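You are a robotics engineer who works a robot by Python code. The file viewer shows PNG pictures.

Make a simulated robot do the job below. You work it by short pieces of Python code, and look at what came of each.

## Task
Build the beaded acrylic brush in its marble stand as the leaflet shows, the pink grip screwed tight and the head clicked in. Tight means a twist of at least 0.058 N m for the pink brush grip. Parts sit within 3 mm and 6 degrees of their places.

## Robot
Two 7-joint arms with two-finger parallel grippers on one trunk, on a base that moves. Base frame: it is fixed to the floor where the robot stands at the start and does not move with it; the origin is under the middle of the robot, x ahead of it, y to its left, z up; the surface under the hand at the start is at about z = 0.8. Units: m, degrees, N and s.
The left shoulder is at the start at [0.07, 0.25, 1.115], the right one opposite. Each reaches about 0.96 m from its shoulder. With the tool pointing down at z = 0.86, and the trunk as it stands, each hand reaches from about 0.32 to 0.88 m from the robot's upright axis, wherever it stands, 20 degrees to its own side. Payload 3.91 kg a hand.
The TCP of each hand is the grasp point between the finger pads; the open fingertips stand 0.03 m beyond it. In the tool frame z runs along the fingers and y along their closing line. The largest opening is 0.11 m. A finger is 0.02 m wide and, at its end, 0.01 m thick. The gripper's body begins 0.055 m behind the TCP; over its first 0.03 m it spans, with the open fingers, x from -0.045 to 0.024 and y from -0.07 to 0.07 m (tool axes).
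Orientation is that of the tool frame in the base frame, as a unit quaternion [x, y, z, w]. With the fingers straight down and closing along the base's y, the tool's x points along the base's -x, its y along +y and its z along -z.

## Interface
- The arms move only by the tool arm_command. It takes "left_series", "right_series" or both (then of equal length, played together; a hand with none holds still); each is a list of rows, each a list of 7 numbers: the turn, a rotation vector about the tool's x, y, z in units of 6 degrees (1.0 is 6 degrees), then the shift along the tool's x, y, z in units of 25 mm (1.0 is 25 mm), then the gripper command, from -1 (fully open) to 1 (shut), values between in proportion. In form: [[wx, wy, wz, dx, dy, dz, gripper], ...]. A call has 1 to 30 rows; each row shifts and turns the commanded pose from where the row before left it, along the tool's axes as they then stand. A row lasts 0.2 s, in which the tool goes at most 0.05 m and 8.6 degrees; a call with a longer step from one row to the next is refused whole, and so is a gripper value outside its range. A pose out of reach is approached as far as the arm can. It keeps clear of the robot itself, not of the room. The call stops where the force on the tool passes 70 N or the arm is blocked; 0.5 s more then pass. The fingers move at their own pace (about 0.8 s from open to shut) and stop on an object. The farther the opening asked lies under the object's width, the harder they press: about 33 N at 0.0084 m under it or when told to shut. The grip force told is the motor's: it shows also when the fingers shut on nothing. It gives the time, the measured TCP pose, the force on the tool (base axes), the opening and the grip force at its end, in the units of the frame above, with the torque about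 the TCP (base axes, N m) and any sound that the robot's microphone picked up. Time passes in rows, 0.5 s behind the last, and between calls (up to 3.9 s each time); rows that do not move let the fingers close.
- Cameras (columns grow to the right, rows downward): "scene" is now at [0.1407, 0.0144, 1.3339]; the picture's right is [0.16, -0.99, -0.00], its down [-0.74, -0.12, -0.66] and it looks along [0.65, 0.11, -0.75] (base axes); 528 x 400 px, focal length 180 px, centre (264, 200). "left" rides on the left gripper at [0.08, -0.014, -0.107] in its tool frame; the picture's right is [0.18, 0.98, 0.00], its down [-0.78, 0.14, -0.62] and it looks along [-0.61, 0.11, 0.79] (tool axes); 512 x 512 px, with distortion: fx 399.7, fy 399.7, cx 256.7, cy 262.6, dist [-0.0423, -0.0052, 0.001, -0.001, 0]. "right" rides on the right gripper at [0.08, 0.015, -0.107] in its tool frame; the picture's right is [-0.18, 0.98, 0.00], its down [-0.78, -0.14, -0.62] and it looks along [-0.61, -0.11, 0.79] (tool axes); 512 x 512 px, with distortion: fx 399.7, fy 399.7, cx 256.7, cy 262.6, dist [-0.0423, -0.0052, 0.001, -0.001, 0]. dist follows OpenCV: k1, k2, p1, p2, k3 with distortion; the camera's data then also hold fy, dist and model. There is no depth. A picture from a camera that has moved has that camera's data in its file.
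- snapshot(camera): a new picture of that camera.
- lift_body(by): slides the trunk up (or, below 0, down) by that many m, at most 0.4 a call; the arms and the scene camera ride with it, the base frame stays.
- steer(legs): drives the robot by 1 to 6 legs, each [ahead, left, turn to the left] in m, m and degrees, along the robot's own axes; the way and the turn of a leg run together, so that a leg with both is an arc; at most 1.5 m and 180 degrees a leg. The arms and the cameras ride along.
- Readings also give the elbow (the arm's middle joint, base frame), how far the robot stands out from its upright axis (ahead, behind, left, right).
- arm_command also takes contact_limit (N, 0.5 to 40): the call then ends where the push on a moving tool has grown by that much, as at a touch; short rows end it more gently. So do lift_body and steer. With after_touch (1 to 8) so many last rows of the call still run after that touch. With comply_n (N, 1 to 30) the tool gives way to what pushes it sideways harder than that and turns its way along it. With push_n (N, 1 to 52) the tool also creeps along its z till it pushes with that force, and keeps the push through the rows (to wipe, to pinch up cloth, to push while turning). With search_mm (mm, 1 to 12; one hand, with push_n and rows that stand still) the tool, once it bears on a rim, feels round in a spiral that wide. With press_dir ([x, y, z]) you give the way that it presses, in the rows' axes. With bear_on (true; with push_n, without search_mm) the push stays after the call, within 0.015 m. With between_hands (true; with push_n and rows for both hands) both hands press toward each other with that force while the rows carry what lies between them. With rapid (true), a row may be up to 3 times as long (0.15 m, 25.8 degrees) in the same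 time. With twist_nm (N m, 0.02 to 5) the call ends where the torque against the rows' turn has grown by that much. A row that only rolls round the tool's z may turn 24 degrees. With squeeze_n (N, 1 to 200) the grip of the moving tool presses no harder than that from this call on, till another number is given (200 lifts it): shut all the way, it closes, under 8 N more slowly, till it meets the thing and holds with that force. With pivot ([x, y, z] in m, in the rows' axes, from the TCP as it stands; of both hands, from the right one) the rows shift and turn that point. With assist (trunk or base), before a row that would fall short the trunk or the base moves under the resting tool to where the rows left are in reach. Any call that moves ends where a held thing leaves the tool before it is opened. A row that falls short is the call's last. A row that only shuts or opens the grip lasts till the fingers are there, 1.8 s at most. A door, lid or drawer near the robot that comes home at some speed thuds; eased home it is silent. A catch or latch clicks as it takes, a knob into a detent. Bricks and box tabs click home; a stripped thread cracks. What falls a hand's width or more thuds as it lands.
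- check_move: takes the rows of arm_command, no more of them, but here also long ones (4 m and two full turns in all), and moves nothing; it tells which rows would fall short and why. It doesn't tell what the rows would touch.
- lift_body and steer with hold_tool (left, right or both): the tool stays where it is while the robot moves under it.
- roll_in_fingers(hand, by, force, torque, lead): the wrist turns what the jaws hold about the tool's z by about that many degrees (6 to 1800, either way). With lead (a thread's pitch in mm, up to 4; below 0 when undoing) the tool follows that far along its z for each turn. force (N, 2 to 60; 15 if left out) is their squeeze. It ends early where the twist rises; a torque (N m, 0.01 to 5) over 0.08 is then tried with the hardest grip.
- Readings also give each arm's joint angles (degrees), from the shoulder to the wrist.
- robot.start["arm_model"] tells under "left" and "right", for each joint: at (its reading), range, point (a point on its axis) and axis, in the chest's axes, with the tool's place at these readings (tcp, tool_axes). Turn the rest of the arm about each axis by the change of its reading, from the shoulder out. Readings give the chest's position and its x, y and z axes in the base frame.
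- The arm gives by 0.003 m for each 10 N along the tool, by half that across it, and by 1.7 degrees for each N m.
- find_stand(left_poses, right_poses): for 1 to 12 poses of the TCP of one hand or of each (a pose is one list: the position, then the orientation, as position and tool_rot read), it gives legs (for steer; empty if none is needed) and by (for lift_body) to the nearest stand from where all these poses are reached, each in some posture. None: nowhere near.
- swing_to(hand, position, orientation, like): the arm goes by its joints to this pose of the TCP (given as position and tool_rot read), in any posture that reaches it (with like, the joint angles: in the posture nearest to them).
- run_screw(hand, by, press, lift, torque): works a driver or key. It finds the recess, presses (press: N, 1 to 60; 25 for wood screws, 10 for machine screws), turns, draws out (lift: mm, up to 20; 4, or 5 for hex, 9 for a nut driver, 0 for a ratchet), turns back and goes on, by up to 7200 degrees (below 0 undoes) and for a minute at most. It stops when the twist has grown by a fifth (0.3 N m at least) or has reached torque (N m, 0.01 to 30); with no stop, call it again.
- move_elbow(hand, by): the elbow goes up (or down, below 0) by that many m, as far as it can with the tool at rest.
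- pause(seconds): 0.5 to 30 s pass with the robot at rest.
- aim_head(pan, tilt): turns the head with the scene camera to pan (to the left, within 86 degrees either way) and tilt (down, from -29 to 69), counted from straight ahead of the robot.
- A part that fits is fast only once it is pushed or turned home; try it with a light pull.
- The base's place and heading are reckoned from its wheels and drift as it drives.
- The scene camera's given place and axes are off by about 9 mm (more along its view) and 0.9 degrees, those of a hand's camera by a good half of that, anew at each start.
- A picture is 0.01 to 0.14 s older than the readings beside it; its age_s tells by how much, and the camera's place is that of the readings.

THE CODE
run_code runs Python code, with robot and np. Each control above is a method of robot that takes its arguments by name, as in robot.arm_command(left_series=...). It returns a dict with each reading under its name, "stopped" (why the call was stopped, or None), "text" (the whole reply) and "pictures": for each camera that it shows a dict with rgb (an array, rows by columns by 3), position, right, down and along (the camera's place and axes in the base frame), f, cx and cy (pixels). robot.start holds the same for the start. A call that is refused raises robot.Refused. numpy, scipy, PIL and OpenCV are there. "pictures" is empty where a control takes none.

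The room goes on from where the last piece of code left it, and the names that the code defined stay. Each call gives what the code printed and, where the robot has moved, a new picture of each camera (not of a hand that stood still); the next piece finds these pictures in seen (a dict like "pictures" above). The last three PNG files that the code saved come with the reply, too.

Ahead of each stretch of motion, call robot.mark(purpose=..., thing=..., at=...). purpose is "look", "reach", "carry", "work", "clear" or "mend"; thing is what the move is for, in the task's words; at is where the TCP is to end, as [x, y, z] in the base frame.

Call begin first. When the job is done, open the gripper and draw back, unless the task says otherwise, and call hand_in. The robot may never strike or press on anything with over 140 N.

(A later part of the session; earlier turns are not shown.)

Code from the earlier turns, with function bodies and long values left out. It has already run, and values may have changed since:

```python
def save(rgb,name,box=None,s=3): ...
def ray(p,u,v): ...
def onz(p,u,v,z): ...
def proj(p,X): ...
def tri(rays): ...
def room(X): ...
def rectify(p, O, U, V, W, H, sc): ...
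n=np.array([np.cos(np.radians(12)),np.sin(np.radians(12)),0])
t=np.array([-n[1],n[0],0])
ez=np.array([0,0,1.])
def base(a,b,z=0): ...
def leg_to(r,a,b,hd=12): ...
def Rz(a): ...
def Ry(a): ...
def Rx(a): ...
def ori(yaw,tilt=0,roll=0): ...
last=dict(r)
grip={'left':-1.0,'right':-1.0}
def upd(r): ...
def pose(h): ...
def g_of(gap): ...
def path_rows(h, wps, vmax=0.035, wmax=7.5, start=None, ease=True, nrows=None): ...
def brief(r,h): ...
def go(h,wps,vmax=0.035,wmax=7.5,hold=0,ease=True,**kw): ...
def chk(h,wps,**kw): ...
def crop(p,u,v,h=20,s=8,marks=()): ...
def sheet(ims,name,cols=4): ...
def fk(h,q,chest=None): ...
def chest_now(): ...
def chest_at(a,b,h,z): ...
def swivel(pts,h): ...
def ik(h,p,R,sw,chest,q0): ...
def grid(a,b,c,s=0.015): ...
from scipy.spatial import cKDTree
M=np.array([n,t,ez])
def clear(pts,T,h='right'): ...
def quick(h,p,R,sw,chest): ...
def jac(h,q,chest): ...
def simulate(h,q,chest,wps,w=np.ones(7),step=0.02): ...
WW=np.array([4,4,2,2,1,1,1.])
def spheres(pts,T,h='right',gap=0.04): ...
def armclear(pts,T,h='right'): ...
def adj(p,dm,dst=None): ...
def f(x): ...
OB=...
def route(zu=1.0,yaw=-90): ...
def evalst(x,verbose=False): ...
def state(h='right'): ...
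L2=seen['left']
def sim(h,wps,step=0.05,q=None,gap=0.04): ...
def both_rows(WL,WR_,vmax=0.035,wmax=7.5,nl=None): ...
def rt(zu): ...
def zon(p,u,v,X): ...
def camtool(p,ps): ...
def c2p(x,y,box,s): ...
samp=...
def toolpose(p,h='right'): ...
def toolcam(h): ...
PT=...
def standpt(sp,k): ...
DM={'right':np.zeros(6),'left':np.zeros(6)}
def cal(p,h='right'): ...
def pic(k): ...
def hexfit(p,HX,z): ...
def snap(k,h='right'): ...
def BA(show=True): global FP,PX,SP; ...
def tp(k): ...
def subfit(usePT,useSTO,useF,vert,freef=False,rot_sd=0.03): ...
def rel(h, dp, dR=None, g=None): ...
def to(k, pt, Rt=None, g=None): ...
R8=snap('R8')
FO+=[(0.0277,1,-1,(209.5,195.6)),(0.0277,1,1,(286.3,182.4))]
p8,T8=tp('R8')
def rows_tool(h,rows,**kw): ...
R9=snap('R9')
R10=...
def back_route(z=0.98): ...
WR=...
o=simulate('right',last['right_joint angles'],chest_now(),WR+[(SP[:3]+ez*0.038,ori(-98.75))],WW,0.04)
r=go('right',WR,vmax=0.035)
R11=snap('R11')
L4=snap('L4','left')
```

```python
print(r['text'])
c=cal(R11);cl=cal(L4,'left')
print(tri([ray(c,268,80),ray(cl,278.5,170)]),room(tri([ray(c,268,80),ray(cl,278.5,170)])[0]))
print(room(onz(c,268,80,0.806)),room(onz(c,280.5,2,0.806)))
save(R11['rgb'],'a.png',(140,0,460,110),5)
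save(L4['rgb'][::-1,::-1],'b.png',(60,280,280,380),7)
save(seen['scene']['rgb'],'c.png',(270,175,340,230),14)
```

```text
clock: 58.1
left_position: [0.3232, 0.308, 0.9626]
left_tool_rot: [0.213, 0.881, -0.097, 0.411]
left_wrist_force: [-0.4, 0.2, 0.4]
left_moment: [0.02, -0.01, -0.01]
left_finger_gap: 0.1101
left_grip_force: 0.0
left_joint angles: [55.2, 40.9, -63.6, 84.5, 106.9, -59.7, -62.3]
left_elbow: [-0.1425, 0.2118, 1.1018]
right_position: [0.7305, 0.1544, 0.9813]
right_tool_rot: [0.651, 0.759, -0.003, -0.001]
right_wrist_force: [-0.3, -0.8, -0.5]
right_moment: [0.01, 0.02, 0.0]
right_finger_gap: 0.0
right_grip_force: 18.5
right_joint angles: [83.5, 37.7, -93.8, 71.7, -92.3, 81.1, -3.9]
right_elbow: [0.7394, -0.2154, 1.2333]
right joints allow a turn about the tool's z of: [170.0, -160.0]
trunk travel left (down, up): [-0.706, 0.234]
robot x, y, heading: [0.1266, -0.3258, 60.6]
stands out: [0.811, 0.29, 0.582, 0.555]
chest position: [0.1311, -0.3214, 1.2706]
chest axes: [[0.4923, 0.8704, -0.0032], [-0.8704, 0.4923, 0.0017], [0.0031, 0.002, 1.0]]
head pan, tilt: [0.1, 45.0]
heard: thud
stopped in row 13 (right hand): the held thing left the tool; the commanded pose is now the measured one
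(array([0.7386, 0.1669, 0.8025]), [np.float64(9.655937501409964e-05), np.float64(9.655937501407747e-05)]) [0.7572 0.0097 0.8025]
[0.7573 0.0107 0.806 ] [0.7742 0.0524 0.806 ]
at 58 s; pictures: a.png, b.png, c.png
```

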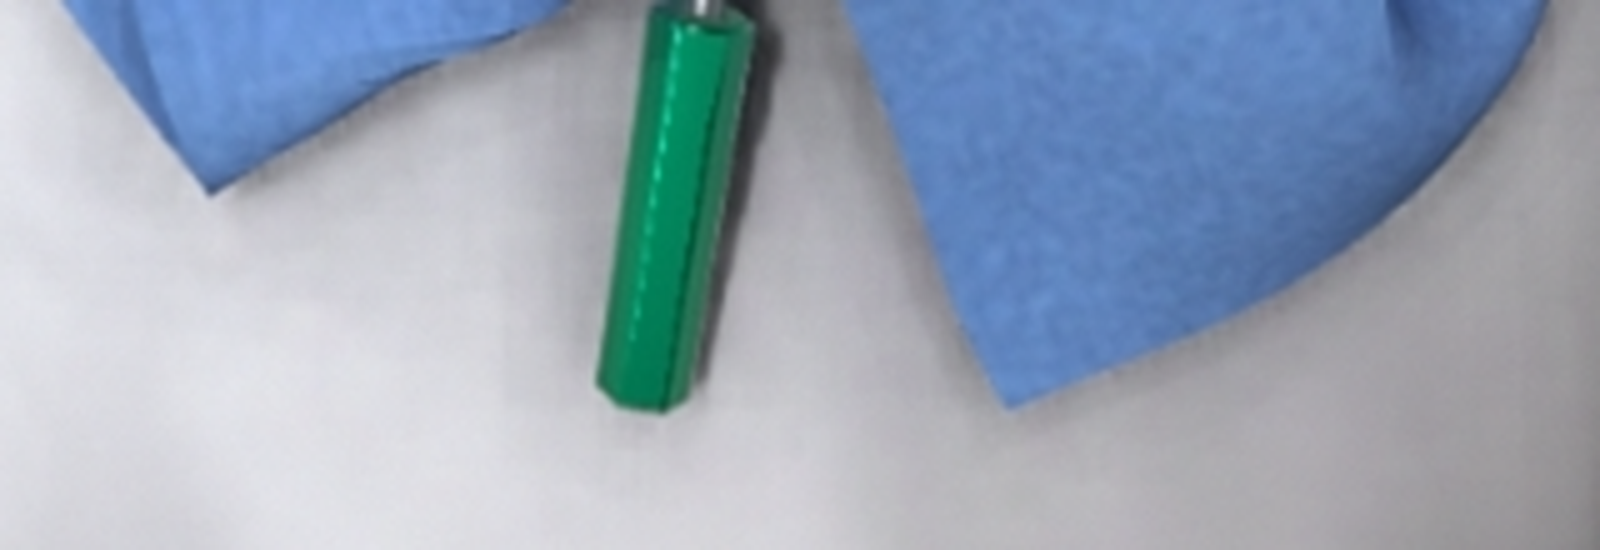

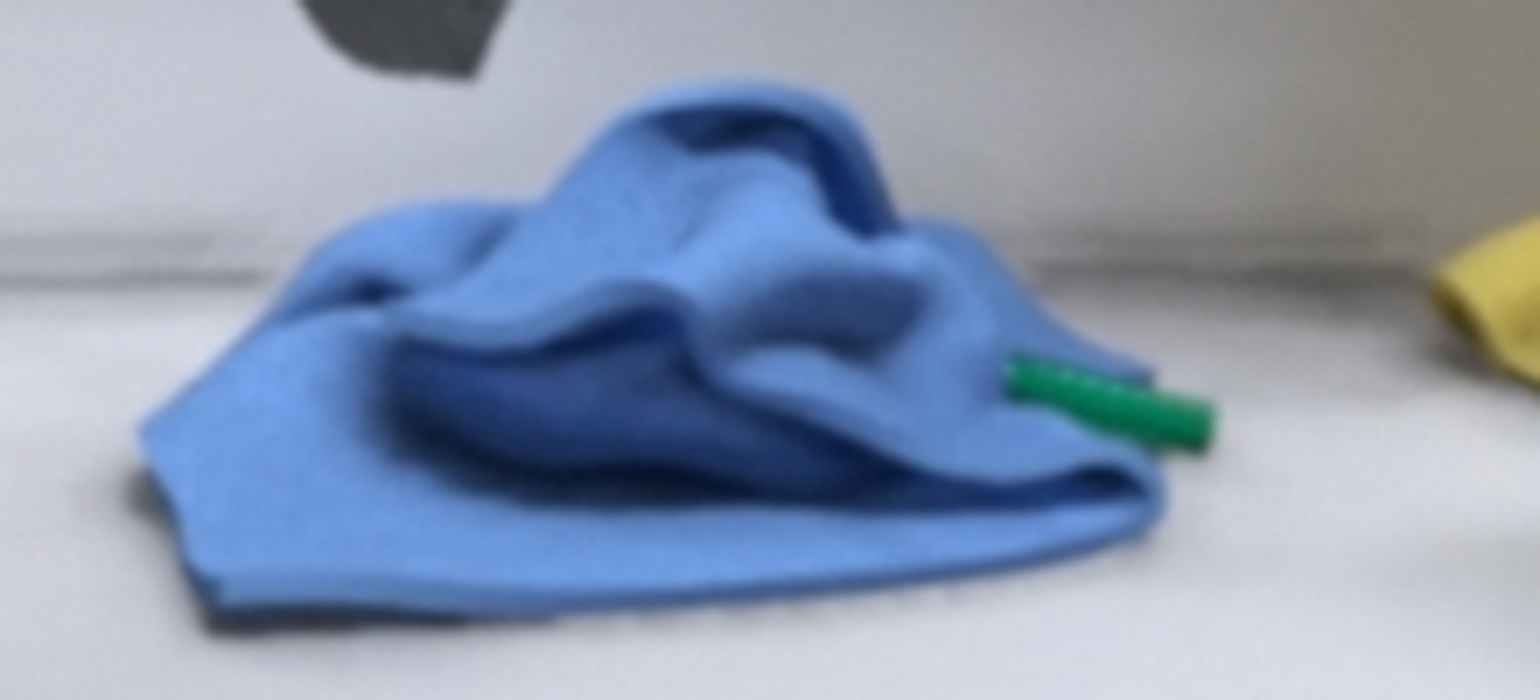

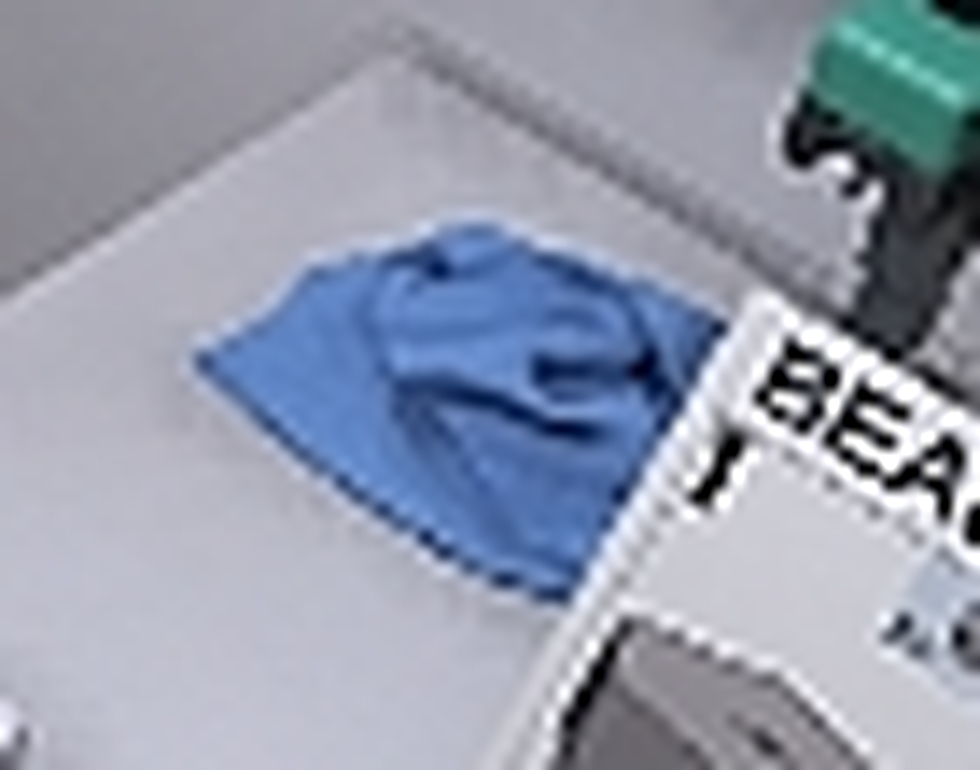

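```python
gb=onz(c,268,80,0.805);gt=onz(c,280.5,2,0.805);av=(gt-gb)/np.linalg.norm(gt-gb);aang=np.degrees(np.arctan2(av@t,av@n));print(aang,np.linalg.norm(gt-gb))
G=gt-0.011*av
OB['table']=grid((0.369,0.7),(-0.5,0.29),(0.8,0.8),0.012)
TR={k:cKDTree(v) for k,v in OB.items()}
def shifted(dn,dt,dz=0,dh=0):
    c0,C=chest_now();return c0+base(dn,dt,dz),Rz(dh)@C
def pickpose(th):
    R=ori(aang-180,th);return G-0.026*R[:,2],R
q0=np.array(last['right_joint angles'])
for dn,dt,dz in[(0,0,0),(0.03,0.06,0),(0.03,0.1,0),(0.03,0.1,0.05),(0.03,0.15,0.05),(0.03,0.2,0.08),(0.0,0.2,0.0),(0.03,0.3,0.08)]:
    ch=shifted(dn,dt,dz)
    for th in(0,15,25):
        s=''
        for sw in(10,25,40,55):
            pts=quick('right',*pickpose(th),sw,ch)
            if pts is None: s='out of reach';break
            sp=spheres(pts,pickpose(th)[1])[:28];cc=sp[:,:3]@M.T
            s+=' sw%d leaf %d shelf %d|'%(sw,1000*(TR['leaf'].query(cc)[0]-sp[:,3]).min(),1000*(TR['shelf'].query(cc)[0]-sp[:,3]).min())
        print(dn,dt,dz,th,s)
```

```text
68.03834145855991 0.04517130245469385
0 0 0 0  sw10 leaf 22 shelf 159| sw25 leaf 35 shelf 136| sw40 leaf 42 shelf 114| sw55 leaf 44 shelf 98|
0 0 0 15 out of reach
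0 0 0 25 out of reach
0.03 0.06 0 0  sw10 leaf 59 shelf 133| sw25 leaf 77 shelf 99| sw40 leaf 80 shelf 68| sw55 leaf 78 shelf 41|
0.03 0.06 0 15  sw10 leaf 41 shelf 149| sw25 leaf 58 shelf 126| sw40 leaf 65 shelf 104| sw55 leaf 66 shelf 86|
0.03 0.06 0 25 out of reach
0.03 0.1 0 0  sw10 leaf 63 shelf 129| sw25 leaf 83 shelf 92| sw40 leaf 86 shelf 58| sw55 leaf 85 shelf 25|
0.03 0.1 0 15  sw10 leaf 51 shelf 141| sw25 leaf 75 shelf 111| sw40 leaf 82 shelf 84| sw55 leaf 82 shelf 62|
0.03 0.1 0 25  sw10 leaf 33 shelf 157| sw25 leaf 52 shelf 136| sw40 leaf 60 shelf 117| sw55 leaf 62 shelf 102|
0.03 0.1 0.05 0  sw10 leaf 71 shelf 105| sw25 leaf 82 shelf 72| sw40 leaf 85 shelf 43| sw55 leaf 84 shelf 17|
0.03 0.1 0.05 15  sw10 leaf 58 shelf 120| sw25 leaf 72 shelf 96| sw40 leaf 77 shelf 74| sw55 leaf 78 shelf 57|
0.03 0.1 0.05 25  sw10 leaf 31 shelf 143| sw25 leaf 41 shelf 129| sw40 leaf 47 shelf 118| sw55 leaf 49 shelf 109|
0.03 0.15 0.05 0  sw10 leaf 76 shelf 101| sw25 leaf 87 shelf 65| sw40 leaf 91 shelf 31| sw55 leaf 90 shelf 4|
0.03 0.15 0.05 15  sw10 leaf 72 shelf 111| sw25 leaf 86 shelf 81| sw40 leaf 92 shelf 55| sw55 leaf 93 shelf 31|
0.03 0.15 0.05 25  sw10 leaf 56 shelf 125| sw25 leaf 71 shelf 102| sw40 leaf 78 shelf 83| sw55 leaf 81 shelf 66|
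0.03 0.2 0.08 0  sw10 leaf 76 shelf 86| sw25 leaf 89 shelf 48| sw40 leaf 93 shelf 14| sw55 leaf 93 shelf -10|
0.03 0.2 0.08 15  sw10 leaf 78 shelf 93| sw25 leaf 93 shelf 61| sw40 leaf 99 shelf 33| sw55 leaf 103 shelf 11|
0.03 0.2 0.08 25  sw10 leaf 68 shelf 104| sw25 leaf 84 shelf 79| sw40 leaf 91 shelf 57| sw55 leaf 97 shelf 39|
0.0 0.2 0.0 0  sw10 leaf 59 shelf 133| sw25 leaf 77 shelf 89| sw40 leaf 83 shelf 46| sw55 leaf 85 shelf 9|
0.0 0.2 0.0 15  sw10 leaf 52 shelf 140| sw25 leaf 78 shelf 103| sw40 leaf 87 shelf 67| sw55 leaf 89 shelf 37|
0.0 0.2 0.0 25  sw10 leaf 40 shelf 151| sw25 leaf 67 shelf 120| sw40 leaf 78 shelf 90| sw55 leaf 82 shelf 66|
0.03 0.3 0.08 0  sw10 leaf 70 shelf 90| sw25 leaf 88 shelf 44| sw40 leaf 95 shelf 6| sw55 leaf 98 shelf -22|
0.03 0.3 0.08 15  sw10 leaf 80 shelf 90| sw25 leaf 98 shelf 51| sw40 leaf 109 shelf 17| sw55 leaf 116 shelf -7|
0.03 0.3 0.08 25  sw10 leaf 78 shelf 97| sw25 leaf 98 shelf 63| sw40 leaf 111 shelf 32| sw55 leaf 122 shelf 10|
at 58 s; pictures: none, as the robot has not moved
```

```python
sheet([crop(R11,275,40,45,6),crop(L4,293,175,22,12),crop(R10,252,195,45,6)],'a.png',3)
X,e=tri([ray(c,280.5,3),ray(cl,307.5,177.5)]);print(room(X),e)
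print('cloth top',zon(cl,344.4,220,base(0.80,0.13)),room(tri([ray(cl,344.4,220),ray(cal(L2,'left'),290,275)])[0]))
tc=adj(toolcam('right'),DM['right'])
def onx(p,u,v,x):
    o,d=ray(p,u,v);return o+d*(x-o[0])/d[0]
print(onx(tc,251,160.5,0.0058)*1000,onx(tc,249.5,214,0.0058)*1000,onx(tc,251.3,305.5,0)*1000)
```

```text
[0.7735 0.0514 0.8104] [np.float64(0.0009486534406545892), np.float64(0.0009486534406546983)]
cloth top (np.float64(0.8682170811738014), array(0.0244)) [0.7417 0.1248 0.8766]
[ 5.8     0.1647 65.0928] [ 5.8     0.2003 18.3765] [  0.       0.2501 -22.6075]
at 58 s; pictures: a.png
```

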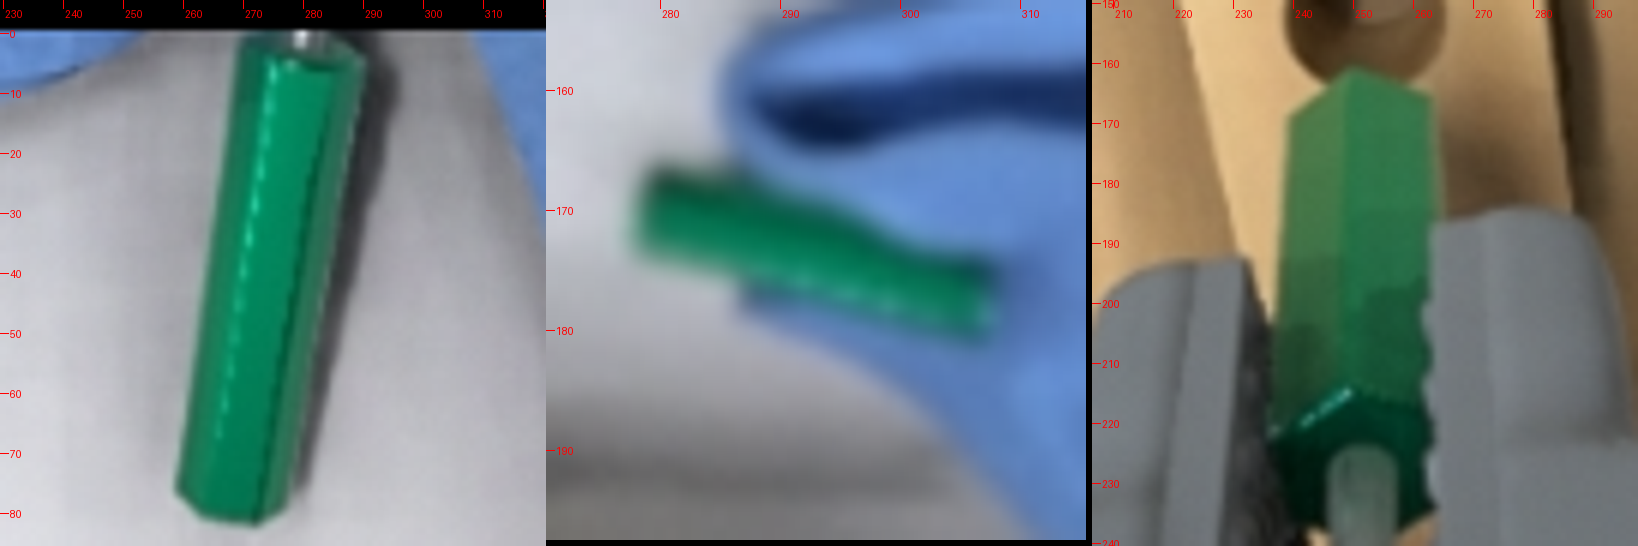

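```python
gb=tri([ray(c,268,80),ray(cl,278.5,170)])[0]+ez*0.002;gt=X+ez*0.002;av=(gt-gb)/np.linalg.norm(gt-gb);aang=np.degrees(np.arctan2(av@t,av@n));beta=np.degrees(np.arcsin(av[2]));print(aang,beta)
G=gt-0.008*av
def gp(P,R,d=0.024): return (P-d*R[:,2],R)
def full(pts,T,h='right',gap=0.03):
    s=spheres(pts,T,h,gap);cc=s[:,:3]@M.T
    d={k:int(1000*(tr.query(cc)[0]-s[:,3]).min()) for k,tr in TR.items() if k not in('lamp','table')}
    d['table']=int(1000*(TR['table'].query(cc[:39])[0]-s[:39,3]).min());return d
for dn,dt,sw in[(0.03,0.14,30),(0.03,0.2,35)]:
  ch=shifted(dn,dt);Rp=ori(aang-180,16)
  pp,RR=fk('right',q0,chest_now())
  for phi in(-129,-159):
    q,e=ik('right',*gp(G+ez*0.08,Rp),sw,ch,q0);print(dn,dt,sw,phi,e)
    Ri=ori(phi,-65)
    Wp=[gp(G,Rp),gp(G+ez*0.12,Rp),gp(base(0.62,0.16,0.97),ori(-120,-10)),gp(base(0.5,0.17,0.95),ori(phi,-40)),gp(SP[:3]+ez*0.06,Ri),gp(SP[:3]+ez*0.016,Ri)]
    for x in simulate('right',q,ch,Wp,WW,0.06):
        if x[1]:
            pts,T=fk('right',x[0],ch);print('  ',np.round(room(pts[7]),2),np.round(x[0]),round(swivel(pts,'right')),np.round(room(pts[3]),2),full(pts,T))
```

```text
68.58353223648903 10.053229457103377
0.03 0.14 30 -129 2.6735828806845873e-13
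   [0.77 0.05 0.83] [  86.   31. -128.   63.  -71.   69.    6.] 34 [ 0.7  -0.19  1.23] {'leaf': 92, 'shelf': 82, 'wall': 49, 'brk': 198, 'table': 82}
   [0.77 0.05 0.95] [  97.   37. -124.   73.  -72.   79.   10.] 28 [ 0.71 -0.22  1.3 ] {'leaf': 124, 'shelf': 23, 'wall': 50, 'brk': 106, 'table': 199}
   [0.62 0.16 0.99] [ 102.   33. -120.   98.  -92.   60.   54.] 23 [ 0.7  -0.2   1.33] {'leaf': 100, 'shelf': -8, 'wall': 148, 'brk': 160, 'table': 232}
   [0.49 0.16 0.97] [  95.   23. -122.  120. -144.   72.  114.] 22 [ 0.67 -0.13  1.29] {'leaf': 100, 'shelf': 27, 'wall': 173, 'brk': 252, 'table': 185}
   [0.46 0.14 0.9 ] [  82.   13. -134.  117. -178.   94.  132.] 24 [ 0.64 -0.08  1.21] {'leaf': 41, 'shelf': 116, 'wall': 210, 'brk': 256, 'table': 89}
   [0.46 0.14 0.86] [  79.   11. -137.  112. -181.   93.  135.] 25 [ 0.63 -0.07  1.18] {'leaf': 23, 'shelf': 143, 'wall': 222, 'brk': 269, 'table': 45}
0.03 0.14 30 -159 2.6735828806845873e-13
   [0.77 0.05 0.83] [  86.   31. -128.   63.  -71.   69.    6.] 34 [ 0.7  -0.19  1.23] {'leaf': 92, 'shelf': 82, 'wall': 49, 'brk': 198, 'table': 82}
   [0.77 0.05 0.95] [  97.   37. -124.   73.  -72.   79.   10.] 28 [ 0.71 -0.22  1.3 ] {'leaf': 124, 'shelf': 23, 'wall': 50, 'brk': 106, 'table': 199}
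   [0.62 0.16 0.99] [ 102.   33. -120.   98.  -92.   60.   54.] 23 [ 0.7  -0.2   1.33] {'leaf': 100, 'shelf': -8, 'wall': 148, 'brk': 160, 'table': 232}
   [0.49 0.16 0.97] [  94.   13. -120.  111. -128.   89.  135.] 22 [ 0.64 -0.07  1.29] {'leaf': 124, 'shelf': 33, 'wall': 212, 'brk': 213, 'table': 185}
   [0.46 0.15 0.9 ] [  84.   -1. -132.  105. -145.  109.  150.] 25 [ 0.57 -0.01  1.21] {'leaf': 92, 'shelf': 130, 'wall': 279, 'brk': 222, 'table': 90}
   [0.46 0.15 0.86] [  80.   -3. -135.  100. -147.  106.  152.] 26 [ 0.56 -0.    1.19] {'leaf': 74, 'shelf': 161, 'wall': 292, 'brk': 243, 'table': 46}
0.03 0.2 35 -129 5.987127054630308e-13
   [0.77 0.05 0.83] [  91.   37. -136.   73.  -70.   63.    7.] 40 [ 0.71 -0.17  1.26] {'leaf': 102, 'shelf': 57, 'wall': 49, 'brk': 198, 'table': 82}
   [0.77 0.05 0.95] [ 103.   43. -133.   83.  -71.   74.   10.] 33 [ 0.72 -0.21  1.33] {'leaf': 124, 'shelf': -4, 'wall': 50, 'brk': 106, 'table': 199}
   [0.62 0.16 0.99] [ 108.   38. -127.  108.  -94.   55.   57.] 27 [ 0.71 -0.18  1.36] {'leaf': 100, 'shelf': -33, 'wall': 141, 'brk': 160, 'table': 232}
   [0.49 0.16 0.97] [  98.   26. -128.  129. -148.   74.  119.] 25 [ 0.69 -0.09  1.31] {'leaf': 102, 'shelf': 11, 'wall': 162, 'brk': 222, 'table': 185}
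   [0.46 0.14 0.9 ] [  83.   16. -140.  125. -182.  100.  136.] 26 [ 0.65 -0.03  1.21] {'leaf': 37, 'shelf': 114, 'wall': 200, 'brk': 216, 'table': 89}
   [0.46 0.14 0.86] [  78.   14. -143.  119. -184.   99.  139.] 27 [ 0.64 -0.03  1.18] {'leaf': 18, 'shelf': 142, 'wall': 211, 'brk': 232, 'table': 45}
0.03 0.2 35 -159 5.987127054630308e-13
   [0.77 0.05 0.83] [  91.   37. -136.   73.  -70.   63.    7.] 40 [ 0.71 -0.17  1.26] {'leaf': 102, 'shelf': 57, 'wall': 49, 'brk': 198, 'table': 82}
   [0.77 0.05 0.95] [ 103.   43. -133.   83.  -71.   74.   10.] 33 [ 0.72 -0.21  1.33] {'leaf': 124, 'shelf': -4, 'wall': 50, 'brk': 106, 'table': 199}
   [0.62 0.16 0.99] [ 108.   38. -127.  108.  -94.   55.   57.] 27 [ 0.71 -0.18  1.36] {'leaf': 100, 'shelf': -33, 'wall': 141, 'brk': 160, 'table': 232}
   [0.49 0.16 0.97] [  97.   16. -124.  121. -129.   90.  142.] 25 [ 0.65 -0.03  1.31] {'leaf': 134, 'shelf': 15, 'wall': 198, 'brk': 169, 'table': 185}
   [0.46 0.15 0.9 ] [  84.    1. -136.  114. -145.  113.  157.] 26 [0.58 0.04 1.22] {'leaf': 101, 'shelf': 123, 'wall': 267, 'brk': 184, 'table': 90}
   [0.46 0.15 0.86] [  80.   -1. -139.  109. -147.  110.  159.] 27 [0.57 0.05 1.19] {'leaf': 85, 'shelf': 155, 'wall': 280, 'brk': 208, 'table': 46}
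at 58 s; pictures: none, as the robot has not moved
```

```python
zc=last['chest position'][2]
chW=chest_now();ql=np.array(last['left_joint angles'])
def show(h,q,ch,Wp,step=0.06,all_=False):
    o=simulate(h,q,ch,Wp,WW,step);worst={}
    for x in o:
        pts,T=fk(h,x[0],ch);d=full(pts,T,h)
        for k in d: worst[k]=min(worst.get(k,999),d[k])
        if x[1] or all_: print('  ',np.round(room(pts[7]),2),np.round(x[0]),round(swivel(pts,h)),np.round(room(pts[3]),2),worst);worst={}
    return o[-1][0]
chP=chest_at(0.07,0.03,0,zc)
print('P2');Rp=ori(aang,-16)
q=show('left',ql,chP,[gp(base(0.74,0.14,0.95),ori(-10,10)),gp(G+ez*0.1,Rp),gp(G,Rp),gp(G+ez*0.12,Rp),gp(base(0.72,0.14,0.96),ori(-20,10)),gp(base(0.72,0.17,0.96),ori(-87,55))])
for phi in(171,141,111):
    print(phi);show('left',q,chW,[gp(SP[:3]+ez*0.07,ori(phi-180,64)),gp(SP[:3]+ez*0.016,ori(phi-180,64))])
print('P1');Rp=ori(aang-180,16)
q=show('left',ql,chP,[gp(G+ez*0.1,Rp),gp(G,Rp),gp(G+ez*0.12,Rp),gp(base(0.72,0.14,0.96),ori(-190,-10)),gp(base(0.72,0.17,0.96),ori(-267,-55))])
for phi in(171,141,111):
    print(phi);show('left',q,chW,[gp(SP[:3]+ez*0.07,ori(phi,-64)),gp(SP[:3]+ez*0.016,ori(phi,-64))])
```

```text
P2
   [0.74 0.14 0.97] [ 66.  26. -71.  86.  61. -89.  45.] -20 [0.48 0.44 1.13] {'leaf': 127, 'shelf': 155, 'wall': 116, 'brk': 117, 'table': 151}
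   [0.77 0.05 0.93] [ 65.  10. -65.  57.  74. -87. 110.] -29 [0.5  0.33 1.11] {'leaf': 74, 'shelf': 157, 'wall': 45, 'brk': 113, 'table': 175}
   [0.77 0.05 0.83] [ 60.   6. -69.  46.  73. -78. 103.] -27 [0.49 0.31 1.08] {'leaf': 122, 'shelf': 246, 'wall': 45, 'brk': 158, 'table': 80}
   [0.77 0.05 0.95] [ 66.  10. -65.  59.  74. -88. 111.] -29 [0.51 0.33 1.12] {'leaf': 122, 'shelf': 179, 'wall': 45, 'brk': 106, 'table': 117}
   [0.72 0.14 0.98] [ 66.  28. -70.  91.  63. -89.  37.] -20 [0.47 0.45 1.13] {'leaf': 71, 'shelf': 145, 'wall': 48, 'brk': 104, 'table': 196}
   [0.72 0.19 0.97] [ 54.  42. -62.  83. 114. -59. -67.] -18 [0.4  0.54 1.1 ] {'leaf': 116, 'shelf': 147, 'wall': 111, 'brk': 121, 'table': 144}
171
   [0.45 0.16 0.91] [ 49.  36. -73.  93.  65. -19.  -9.] -17 [-0.08  0.21  1.06] {'leaf': 150, 'shelf': 437, 'wall': 415, 'brk': 473, 'table': 73}
   [0.45 0.16 0.86] [ 48.  34. -78.  87.  73. -12. -19.] -14 [-0.07  0.2   1.05] {'leaf': 145, 'shelf': 505, 'wall': 415, 'brk': 524, 'table': 33}
141
   [0.46 0.17 0.91] [ 51.  30. -66.  74. 119. -50. -76.] -22 [-0.03  0.2   1.05] {'leaf': 159, 'shelf': 433, 'wall': 404, 'brk': 462, 'table': 62}
   [0.46 0.17 0.86] [ 48.  27. -67.  67. 122. -50. -84.] -22 [-0.02  0.19  1.03] {'leaf': 152, 'shelf': 487, 'wall': 404, 'brk': 506, 'table': 14}
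111
   [0.47 0.18 0.91] [  59.   15.  -66.   44.  123.  -86. -101.] -25 [0.08 0.18 1.08] {'leaf': 171, 'shelf': 403, 'wall': 385, 'brk': 436, 'table': 59}
   [0.47 0.18 0.86] [  58.   10.  -68.   32.  123.  -88. -109.] -24 [0.11 0.16 1.07] {'leaf': 164, 'shelf': 449, 'wall': 385, 'brk': 481, 'table': 6}
P1
   [0.77 0.05 0.93] [ 69.  11. -75.  57.  82. -82. -69.] -19 [0.51 0.34 1.14] {'leaf': 129, 'shelf': 199, 'wall': 50, 'brk': 113, 'table': 150}
   [0.77 0.05 0.83] [ 64.   7. -78.  46.  82. -74. -76.] -18 [0.5  0.31 1.1 ] {'leaf': 144, 'shelf': 232, 'wall': 50, 'brk': 158, 'table': 82}
   [0.77 0.05 0.95] [ 70.  12. -74.  59.  82. -84. -68.] -19 [0.51 0.34 1.14] {'leaf': 124, 'shelf': 179, 'wall': 50, 'brk': 106, 'table': 121}
   [0.72 0.14 0.98] [  72.   29.  -79.   91.   67.  -86. -130.] -12 [0.48 0.46 1.16] {'leaf': 104, 'shelf': 145, 'wall': 55, 'brk': 104, 'table': 199}
   [0.72 0.19 0.97] [  60.   44.  -72.   83.  120.  -55. -250.] -11 [0.4  0.55 1.13] {'leaf': 110, 'shelf': 147, 'wall': 98, 'brk': 122, 'table': 173}
171
   [0.45 0.16 0.91] [  56.   37.  -84.   93.   60.  -13. -178.] -9 [-0.07  0.23  1.09] {'leaf': 151, 'shelf': 389, 'wall': 416, 'brk': 423, 'table': 101}
   [0.45 0.16 0.86] [  55.   35.  -90.   87.   64.   -6. -183.] -5 [-0.06  0.22  1.08] {'leaf': 145, 'shelf': 446, 'wall': 415, 'brk': 467, 'table': 47}
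141
   [0.46 0.17 0.91] [  55.   31.  -74.   74.  127.  -46. -260.] -15 [-0.03  0.22  1.08] {'leaf': 159, 'shelf': 384, 'wall': 404, 'brk': 411, 'table': 101}
   [0.46 0.17 0.86] [  52.   28.  -75.   67.  130.  -46. -268.] -15 [-0.02  0.2   1.05] {'leaf': 152, 'shelf': 432, 'wall': 404, 'brk': 454, 'table': 47}
111
   [0.47 0.18 0.91] [  62.   16.  -74.   44.  130.  -84. -283.] -17 [0.08 0.19 1.09] {'leaf': 171, 'shelf': 365, 'wall': 388, 'brk': 389, 'table': 101}
   [0.47 0.18 0.86] [  60.   11.  -75.   32.  131.  -86. -290.] -16 [0.11 0.17 1.08] {'leaf': 164, 'shelf': 413, 'wall': 388, 'brk': 434, 'table': 47}
at 58 s; pictures: none, as the robot has not moved
```

```python
WR=[(base(0.72,0.07,0.985),ori(-95)),(base(0.63,0.11,1.0),ori(-90)),(base(0.5,0.07,1.01),ori(-70)),(base(0.41,-0.03,1.01),ori(-40)),(base(0.385,-0.14,1.01),ori(-10),g_of(0.05))]
q=show('right',last['right_joint angles'],chW,WR)
for s_ in np.linspace(0,1,6):
    hh=48.6*(1-s_);cc=np.array([0.056,-0.345])*(1-s_)+np.array([0.07,0.03])*s_+np.array([-0.04,0])*4*s_*(1-s_)
    ch=chest_at(cc[0],cc[1],hh,zc)
    print(round(s_,1),np.round(room(fk('right',q,ch)[0][7]),2),full(*fk('right',q,ch)),np.round(room(fk('left',ql,ch)[0][7]),2),full(*fk('left',ql,ch),'left',0.11))
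chk('right',WR)
```

```text
[0.72 0.07 0.99] [ 84.  26. -93.  60. -92.  82.  -2.] 2 [ 0.65 -0.29  1.23] {'leaf': 51, 'shelf': 89, 'wall': 95, 'brk': 128, 'table': 226}
   [0.63 0.11 1.  ] [ 84.  21. -93.  67. -93.  84.   4.] 1 [ 0.64 -0.26  1.23] {'leaf': 65, 'shelf': 90, 'wall': 152, 'brk': 134, 'table': 234}
   [0.5  0.07 1.01] [ 85.  23. -93.  90. -95.  85.   6.] 1 [ 0.64 -0.27  1.24] {'leaf': 69, 'shelf': 86, 'wall': 203, 'brk': 157, 'table': 244}
   [ 0.41 -0.03  1.01] [ 85.  28. -95. 115. -98.  85.  -4.] 1 [ 0.66 -0.3   1.23] {'leaf': 81, 'shelf': 85, 'wall': 188, 'brk': 240, 'table': 252}
   [ 0.39 -0.14  1.01] [  85.   37.  -98.  134. -101.   85.  -24.] 2 [ 0.68 -0.36  1.24] {'leaf': 106, 'shelf': 80, 'wall': 168, 'brk': 347, 'table': 252}
0.0 [ 0.38 -0.14  1.01] {'leaf': 109, 'shelf': 79, 'wall': 173, 'brk': 370, 'table': 253} [0.37 0.23 0.97] {'leaf': 250, 'shelf': 429, 'wall': 465, 'brk': 465, 'table': 179}
0.2 [ 0.39 -0.12  1.01] {'leaf': 112, 'shelf': 82, 'wall': 207, 'brk': 356, 'table': 253} [0.45 0.25 0.97] {'leaf': 234, 'shelf': 376, 'wall': 389, 'brk': 418, 'table': 155}
0.4 [ 0.4  -0.11  1.01] {'leaf': 113, 'shelf': 92, 'wall': 245, 'brk': 340, 'table': 253} [0.52 0.24 0.97] {'leaf': 216, 'shelf': 320, 'wall': 314, 'brk': 368, 'table': 157}
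0.6 [ 0.41 -0.1   1.01] {'leaf': 114, 'shelf': 113, 'wall': 288, 'brk': 336, 'table': 253} [0.59 0.23 0.97] {'leaf': 199, 'shelf': 275, 'wall': 241, 'brk': 318, 'table': 157}
0.8 [ 0.42 -0.09  1.01] {'leaf': 100, 'shelf': 143, 'wall': 333, 'brk': 345, 'table': 253} [0.65 0.21 0.97] {'leaf': 188, 'shelf': 245, 'wall': 174, 'brk': 266, 'table': 152}
1.0 [ 0.44 -0.08  1.01] {'leaf': 84, 'shelf': 178, 'wall': 378, 'brk': 342, 'table': 253} [0.71 0.17 0.97] {'leaf': 184, 'shelf': 235, 'wall': 113, 'brk': 210, 'table': 147}
every row is in reach
at 58 s; pictures: scene
```

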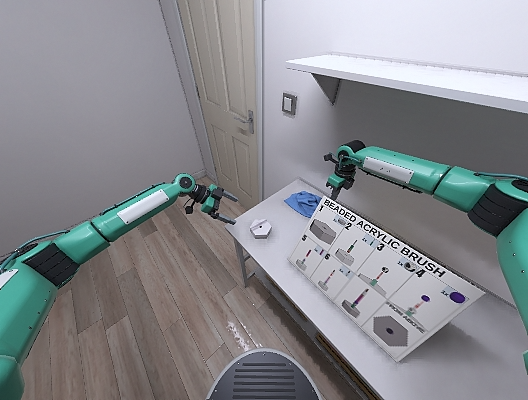

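```python
robot.mark(purpose="mend",thing="fallen green stem",at=list(WR[-1][0]))
r=go('right',WR);state('right')
if not r['stopped']:
    lg=leg_to(last,0.07,0.03,12);print(lg)
    robot.mark(purpose="mend",thing="fallen green stem",at=list(base(0.71,0.17,0.96)))
    r=upd(robot.steer(legs=[lg]));brief(r,'left');x,y,h=last['robot x, y, heading'];print(room(np.array([x,y,0])),h-12);state('right');state('left')
```

```text
right stopped: None | room [ 0.3861 -0.1422  1.0066] | zaxis [ 0.  0. -1.] yaxis [0.1667 0.986  0.    ] | F [0.3, -0.2, 0.0] M [0.0, -0.01, -0.03] gap 0.0504 gf 0.0 
  joints [85.6, 37.8, -100.5, 135.0, -102.2, 83.2, -23.6] elbow [ 0.6808 -0.3629  1.2465]
   right joints allow a turn about the tool's z of [200.0, -150.0]
right swivel 3.0 elbow [ 0.6799 -0.3639  1.2458] {'leaf': 0.113, 'shelf': 0.073, 'wall': 0.168, 'brk': 0.365, 'lamp': 0.373, 'table': 0.175}
[0.17212637765434008, 0.34620243346980156, -48.6]
left stopped: None | room [0.7224 0.1704 0.9618] | zaxis [ 0.0343 -0.7654 -0.6426] yaxis [0.9991 0.0422 0.0031] | F [0.4, 1.2, -0.3] M [0.0, -0.03, 0.01] gap 0.1101 gf 0.1 
  joints [54.9, 40.7, -63.7, 83.9, 106.9, -59.6, -62.9] elbow [0.407  0.5244 1.1028]
[0.0761 0.0265 0.    ] -0.09999999999999964
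right swivel 2.9 elbow [ 0.4704 -0.4507  1.2465] {'leaf': 0.081, 'shelf': 0.174, 'wall': 0.378, 'brk': 0.35, 'lamp': 0.354, 'table': 0.176}
left swivel -18.4 elbow [0.4083 0.5264 1.1021] {'leaf': 0.202, 'shelf': 0.238, 'wall': 0.11, 'brk': 0.208, 'lamp': 0.991, 'table': 0.138}
at 66 s; pictures: scene, right, left
```

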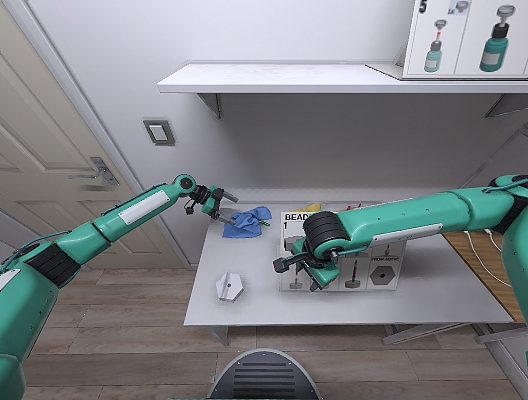

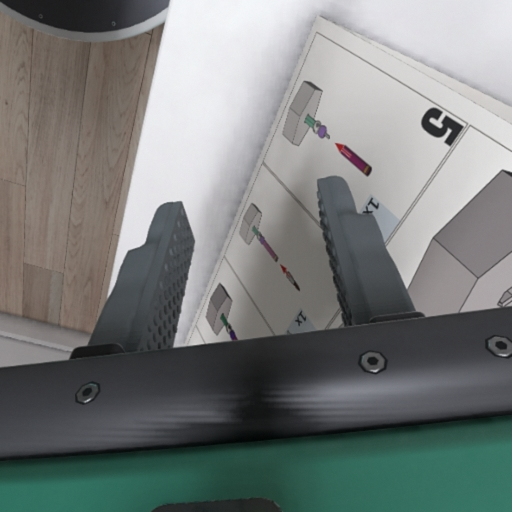

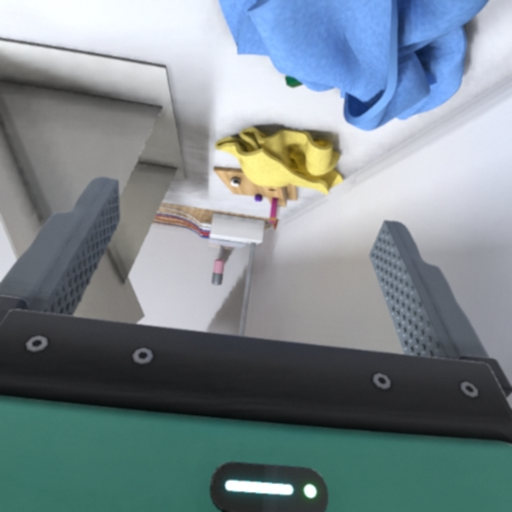

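```python
L5=seen['left']
print('baseback',room(onz(cal(L5,'left'),166,66,0.8008)),'was',room(PX['baseback']),'stem end',room(onz(cal(L5,'left'),294,86,0.808)))
Rp=ori(aang,-16)
WL=[gp(base(0.74,0.13,0.95),ori(-10,12)),gp(G+ez*0.085,Rp)+(g_of(0.04),)]
show('left',last['left_joint angles'],chest_now(),WL);chk('left',WL)
robot.mark(purpose="mend",thing="fallen green stem",at=list(gp(G,Rp)[0]))
r=go('left',WL,wmax=8);state('left')
L6=robot.snapshot(camera='left')['pictures']['left'];samp['left'].append((L6,pose('left')))
crop(L6,255,170,120,5).save('a.png')
```

```text
baseback [ 0.6565 -0.0214  0.8008] was [ 0.6562 -0.0161  0.8008] stem end [0.7627 0.0013 0.808 ]
   [0.74 0.13 0.97] [ 65.  26. -71.  88.  59. -88.  47.] -20 [0.48 0.44 1.13] {'leaf': 117, 'shelf': 156, 'wall': 111, 'brk': 124, 'table': 148}
   [0.77 0.05 0.92] [ 63.  10. -65.  58.  73. -86. 110.] -29 [0.5  0.33 1.11] {'leaf': 69, 'shelf': 158, 'wall': 45, 'brk': 122, 'table': 160}
every row is in reach
left stopped: None | room [0.7731 0.0507 0.9177] | zaxis [-0.1026 -0.257  -0.9609] yaxis [-0.9293  0.3692  0.0005] | F [-0.1, 0.1, -0.2] M [0.0, 0.02, 0.01] gap 0.0399 gf 0.0 
  joints [64.1, 11.2, -67.2, 59.2, 74.5, -84.8, 110.6] elbow [0.5063 0.3366 1.1086]
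   left joints allow a turn about the tool's z of [280.0, -60.0]
left swivel -27.1 elbow [0.5043 0.3386 1.1102] {'leaf': 0.123, 'shelf': 0.212, 'wall': 0.05, 'brk': 0.132, 'lamp': 0.8, 'table': 0.098}
at 71 s; pictures: scene, left, a.png
```

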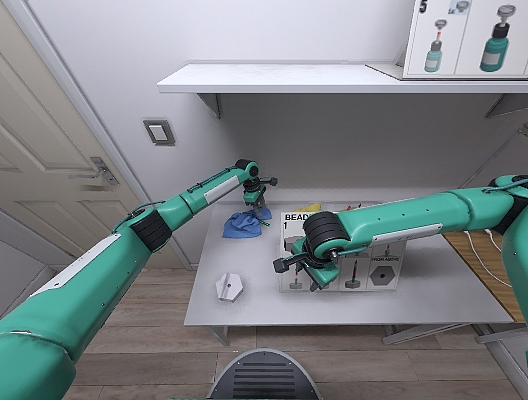

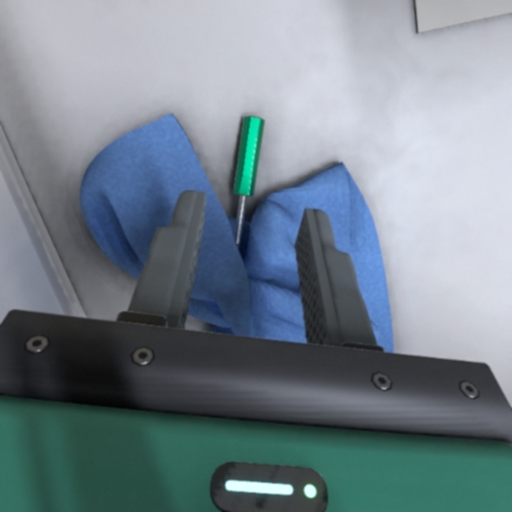

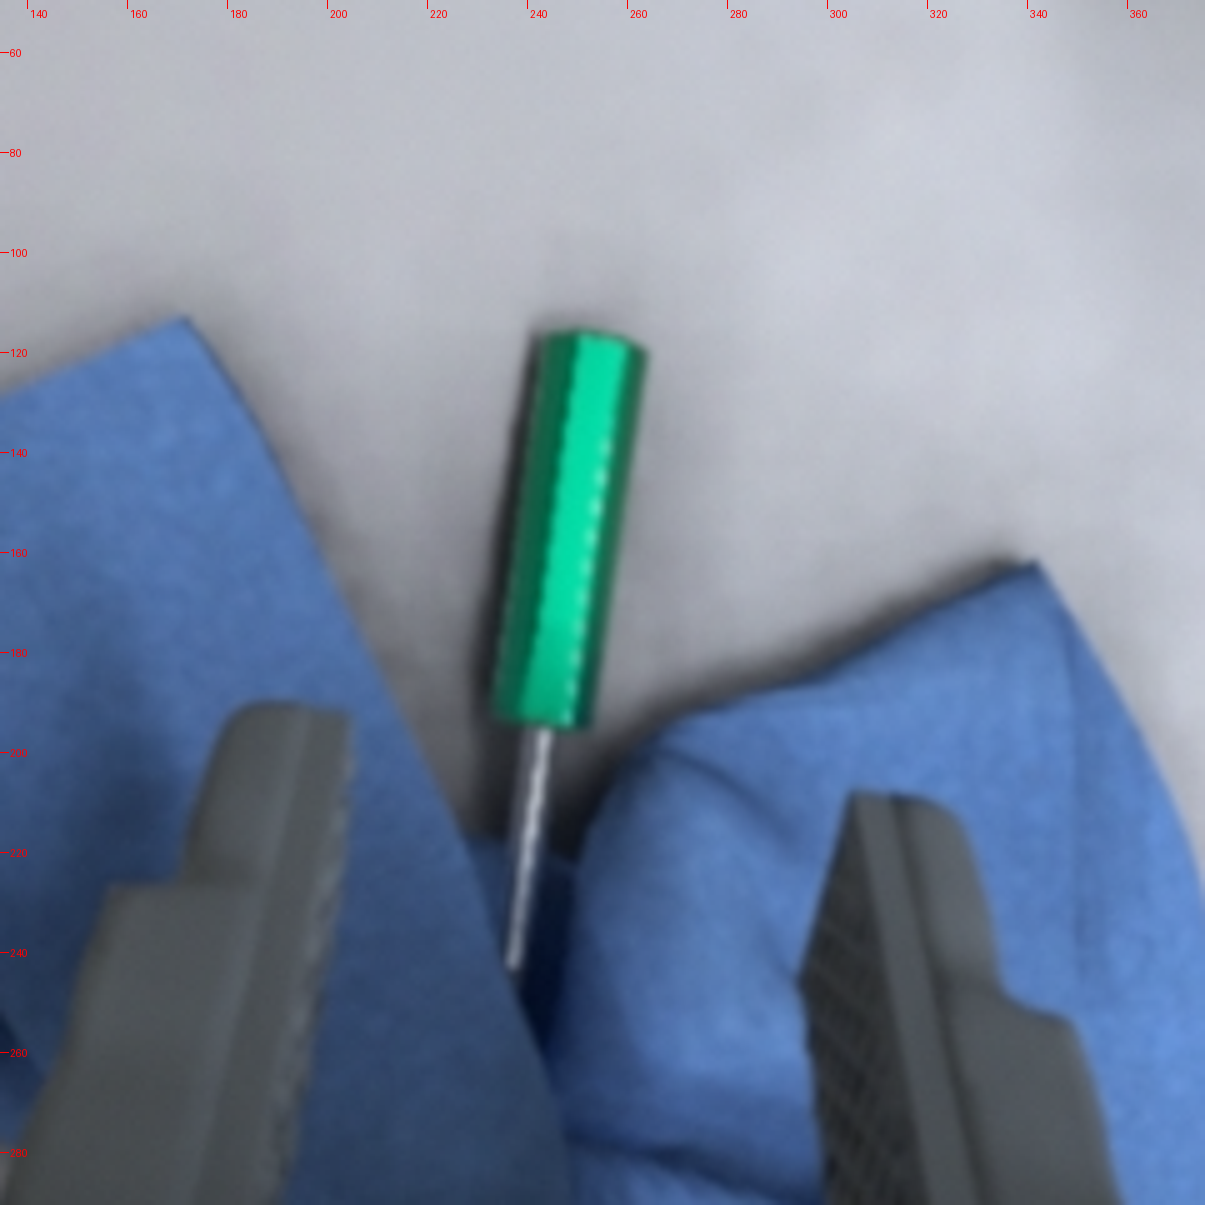

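```python
ims=[crop(L5,u,v,10,12,[(u,v)]) for u,v in[(118,180),(119,220),(385,221),(370,256),(166,66)]]+[crop(L6,u,v,10,12,[(u,v)]) for u,v in[(205,192),(305,208),(294,246),(417,33),(254,117),(243,194),(171,113),(342,162)]]+[crop(R11,u,v,10,12,[(u,v)]) for u,v in[(343,81),(182,39),(142,148)]]
sheet(ims,'a.png',6)
```

```text
at 71 s; pictures: a.png
```

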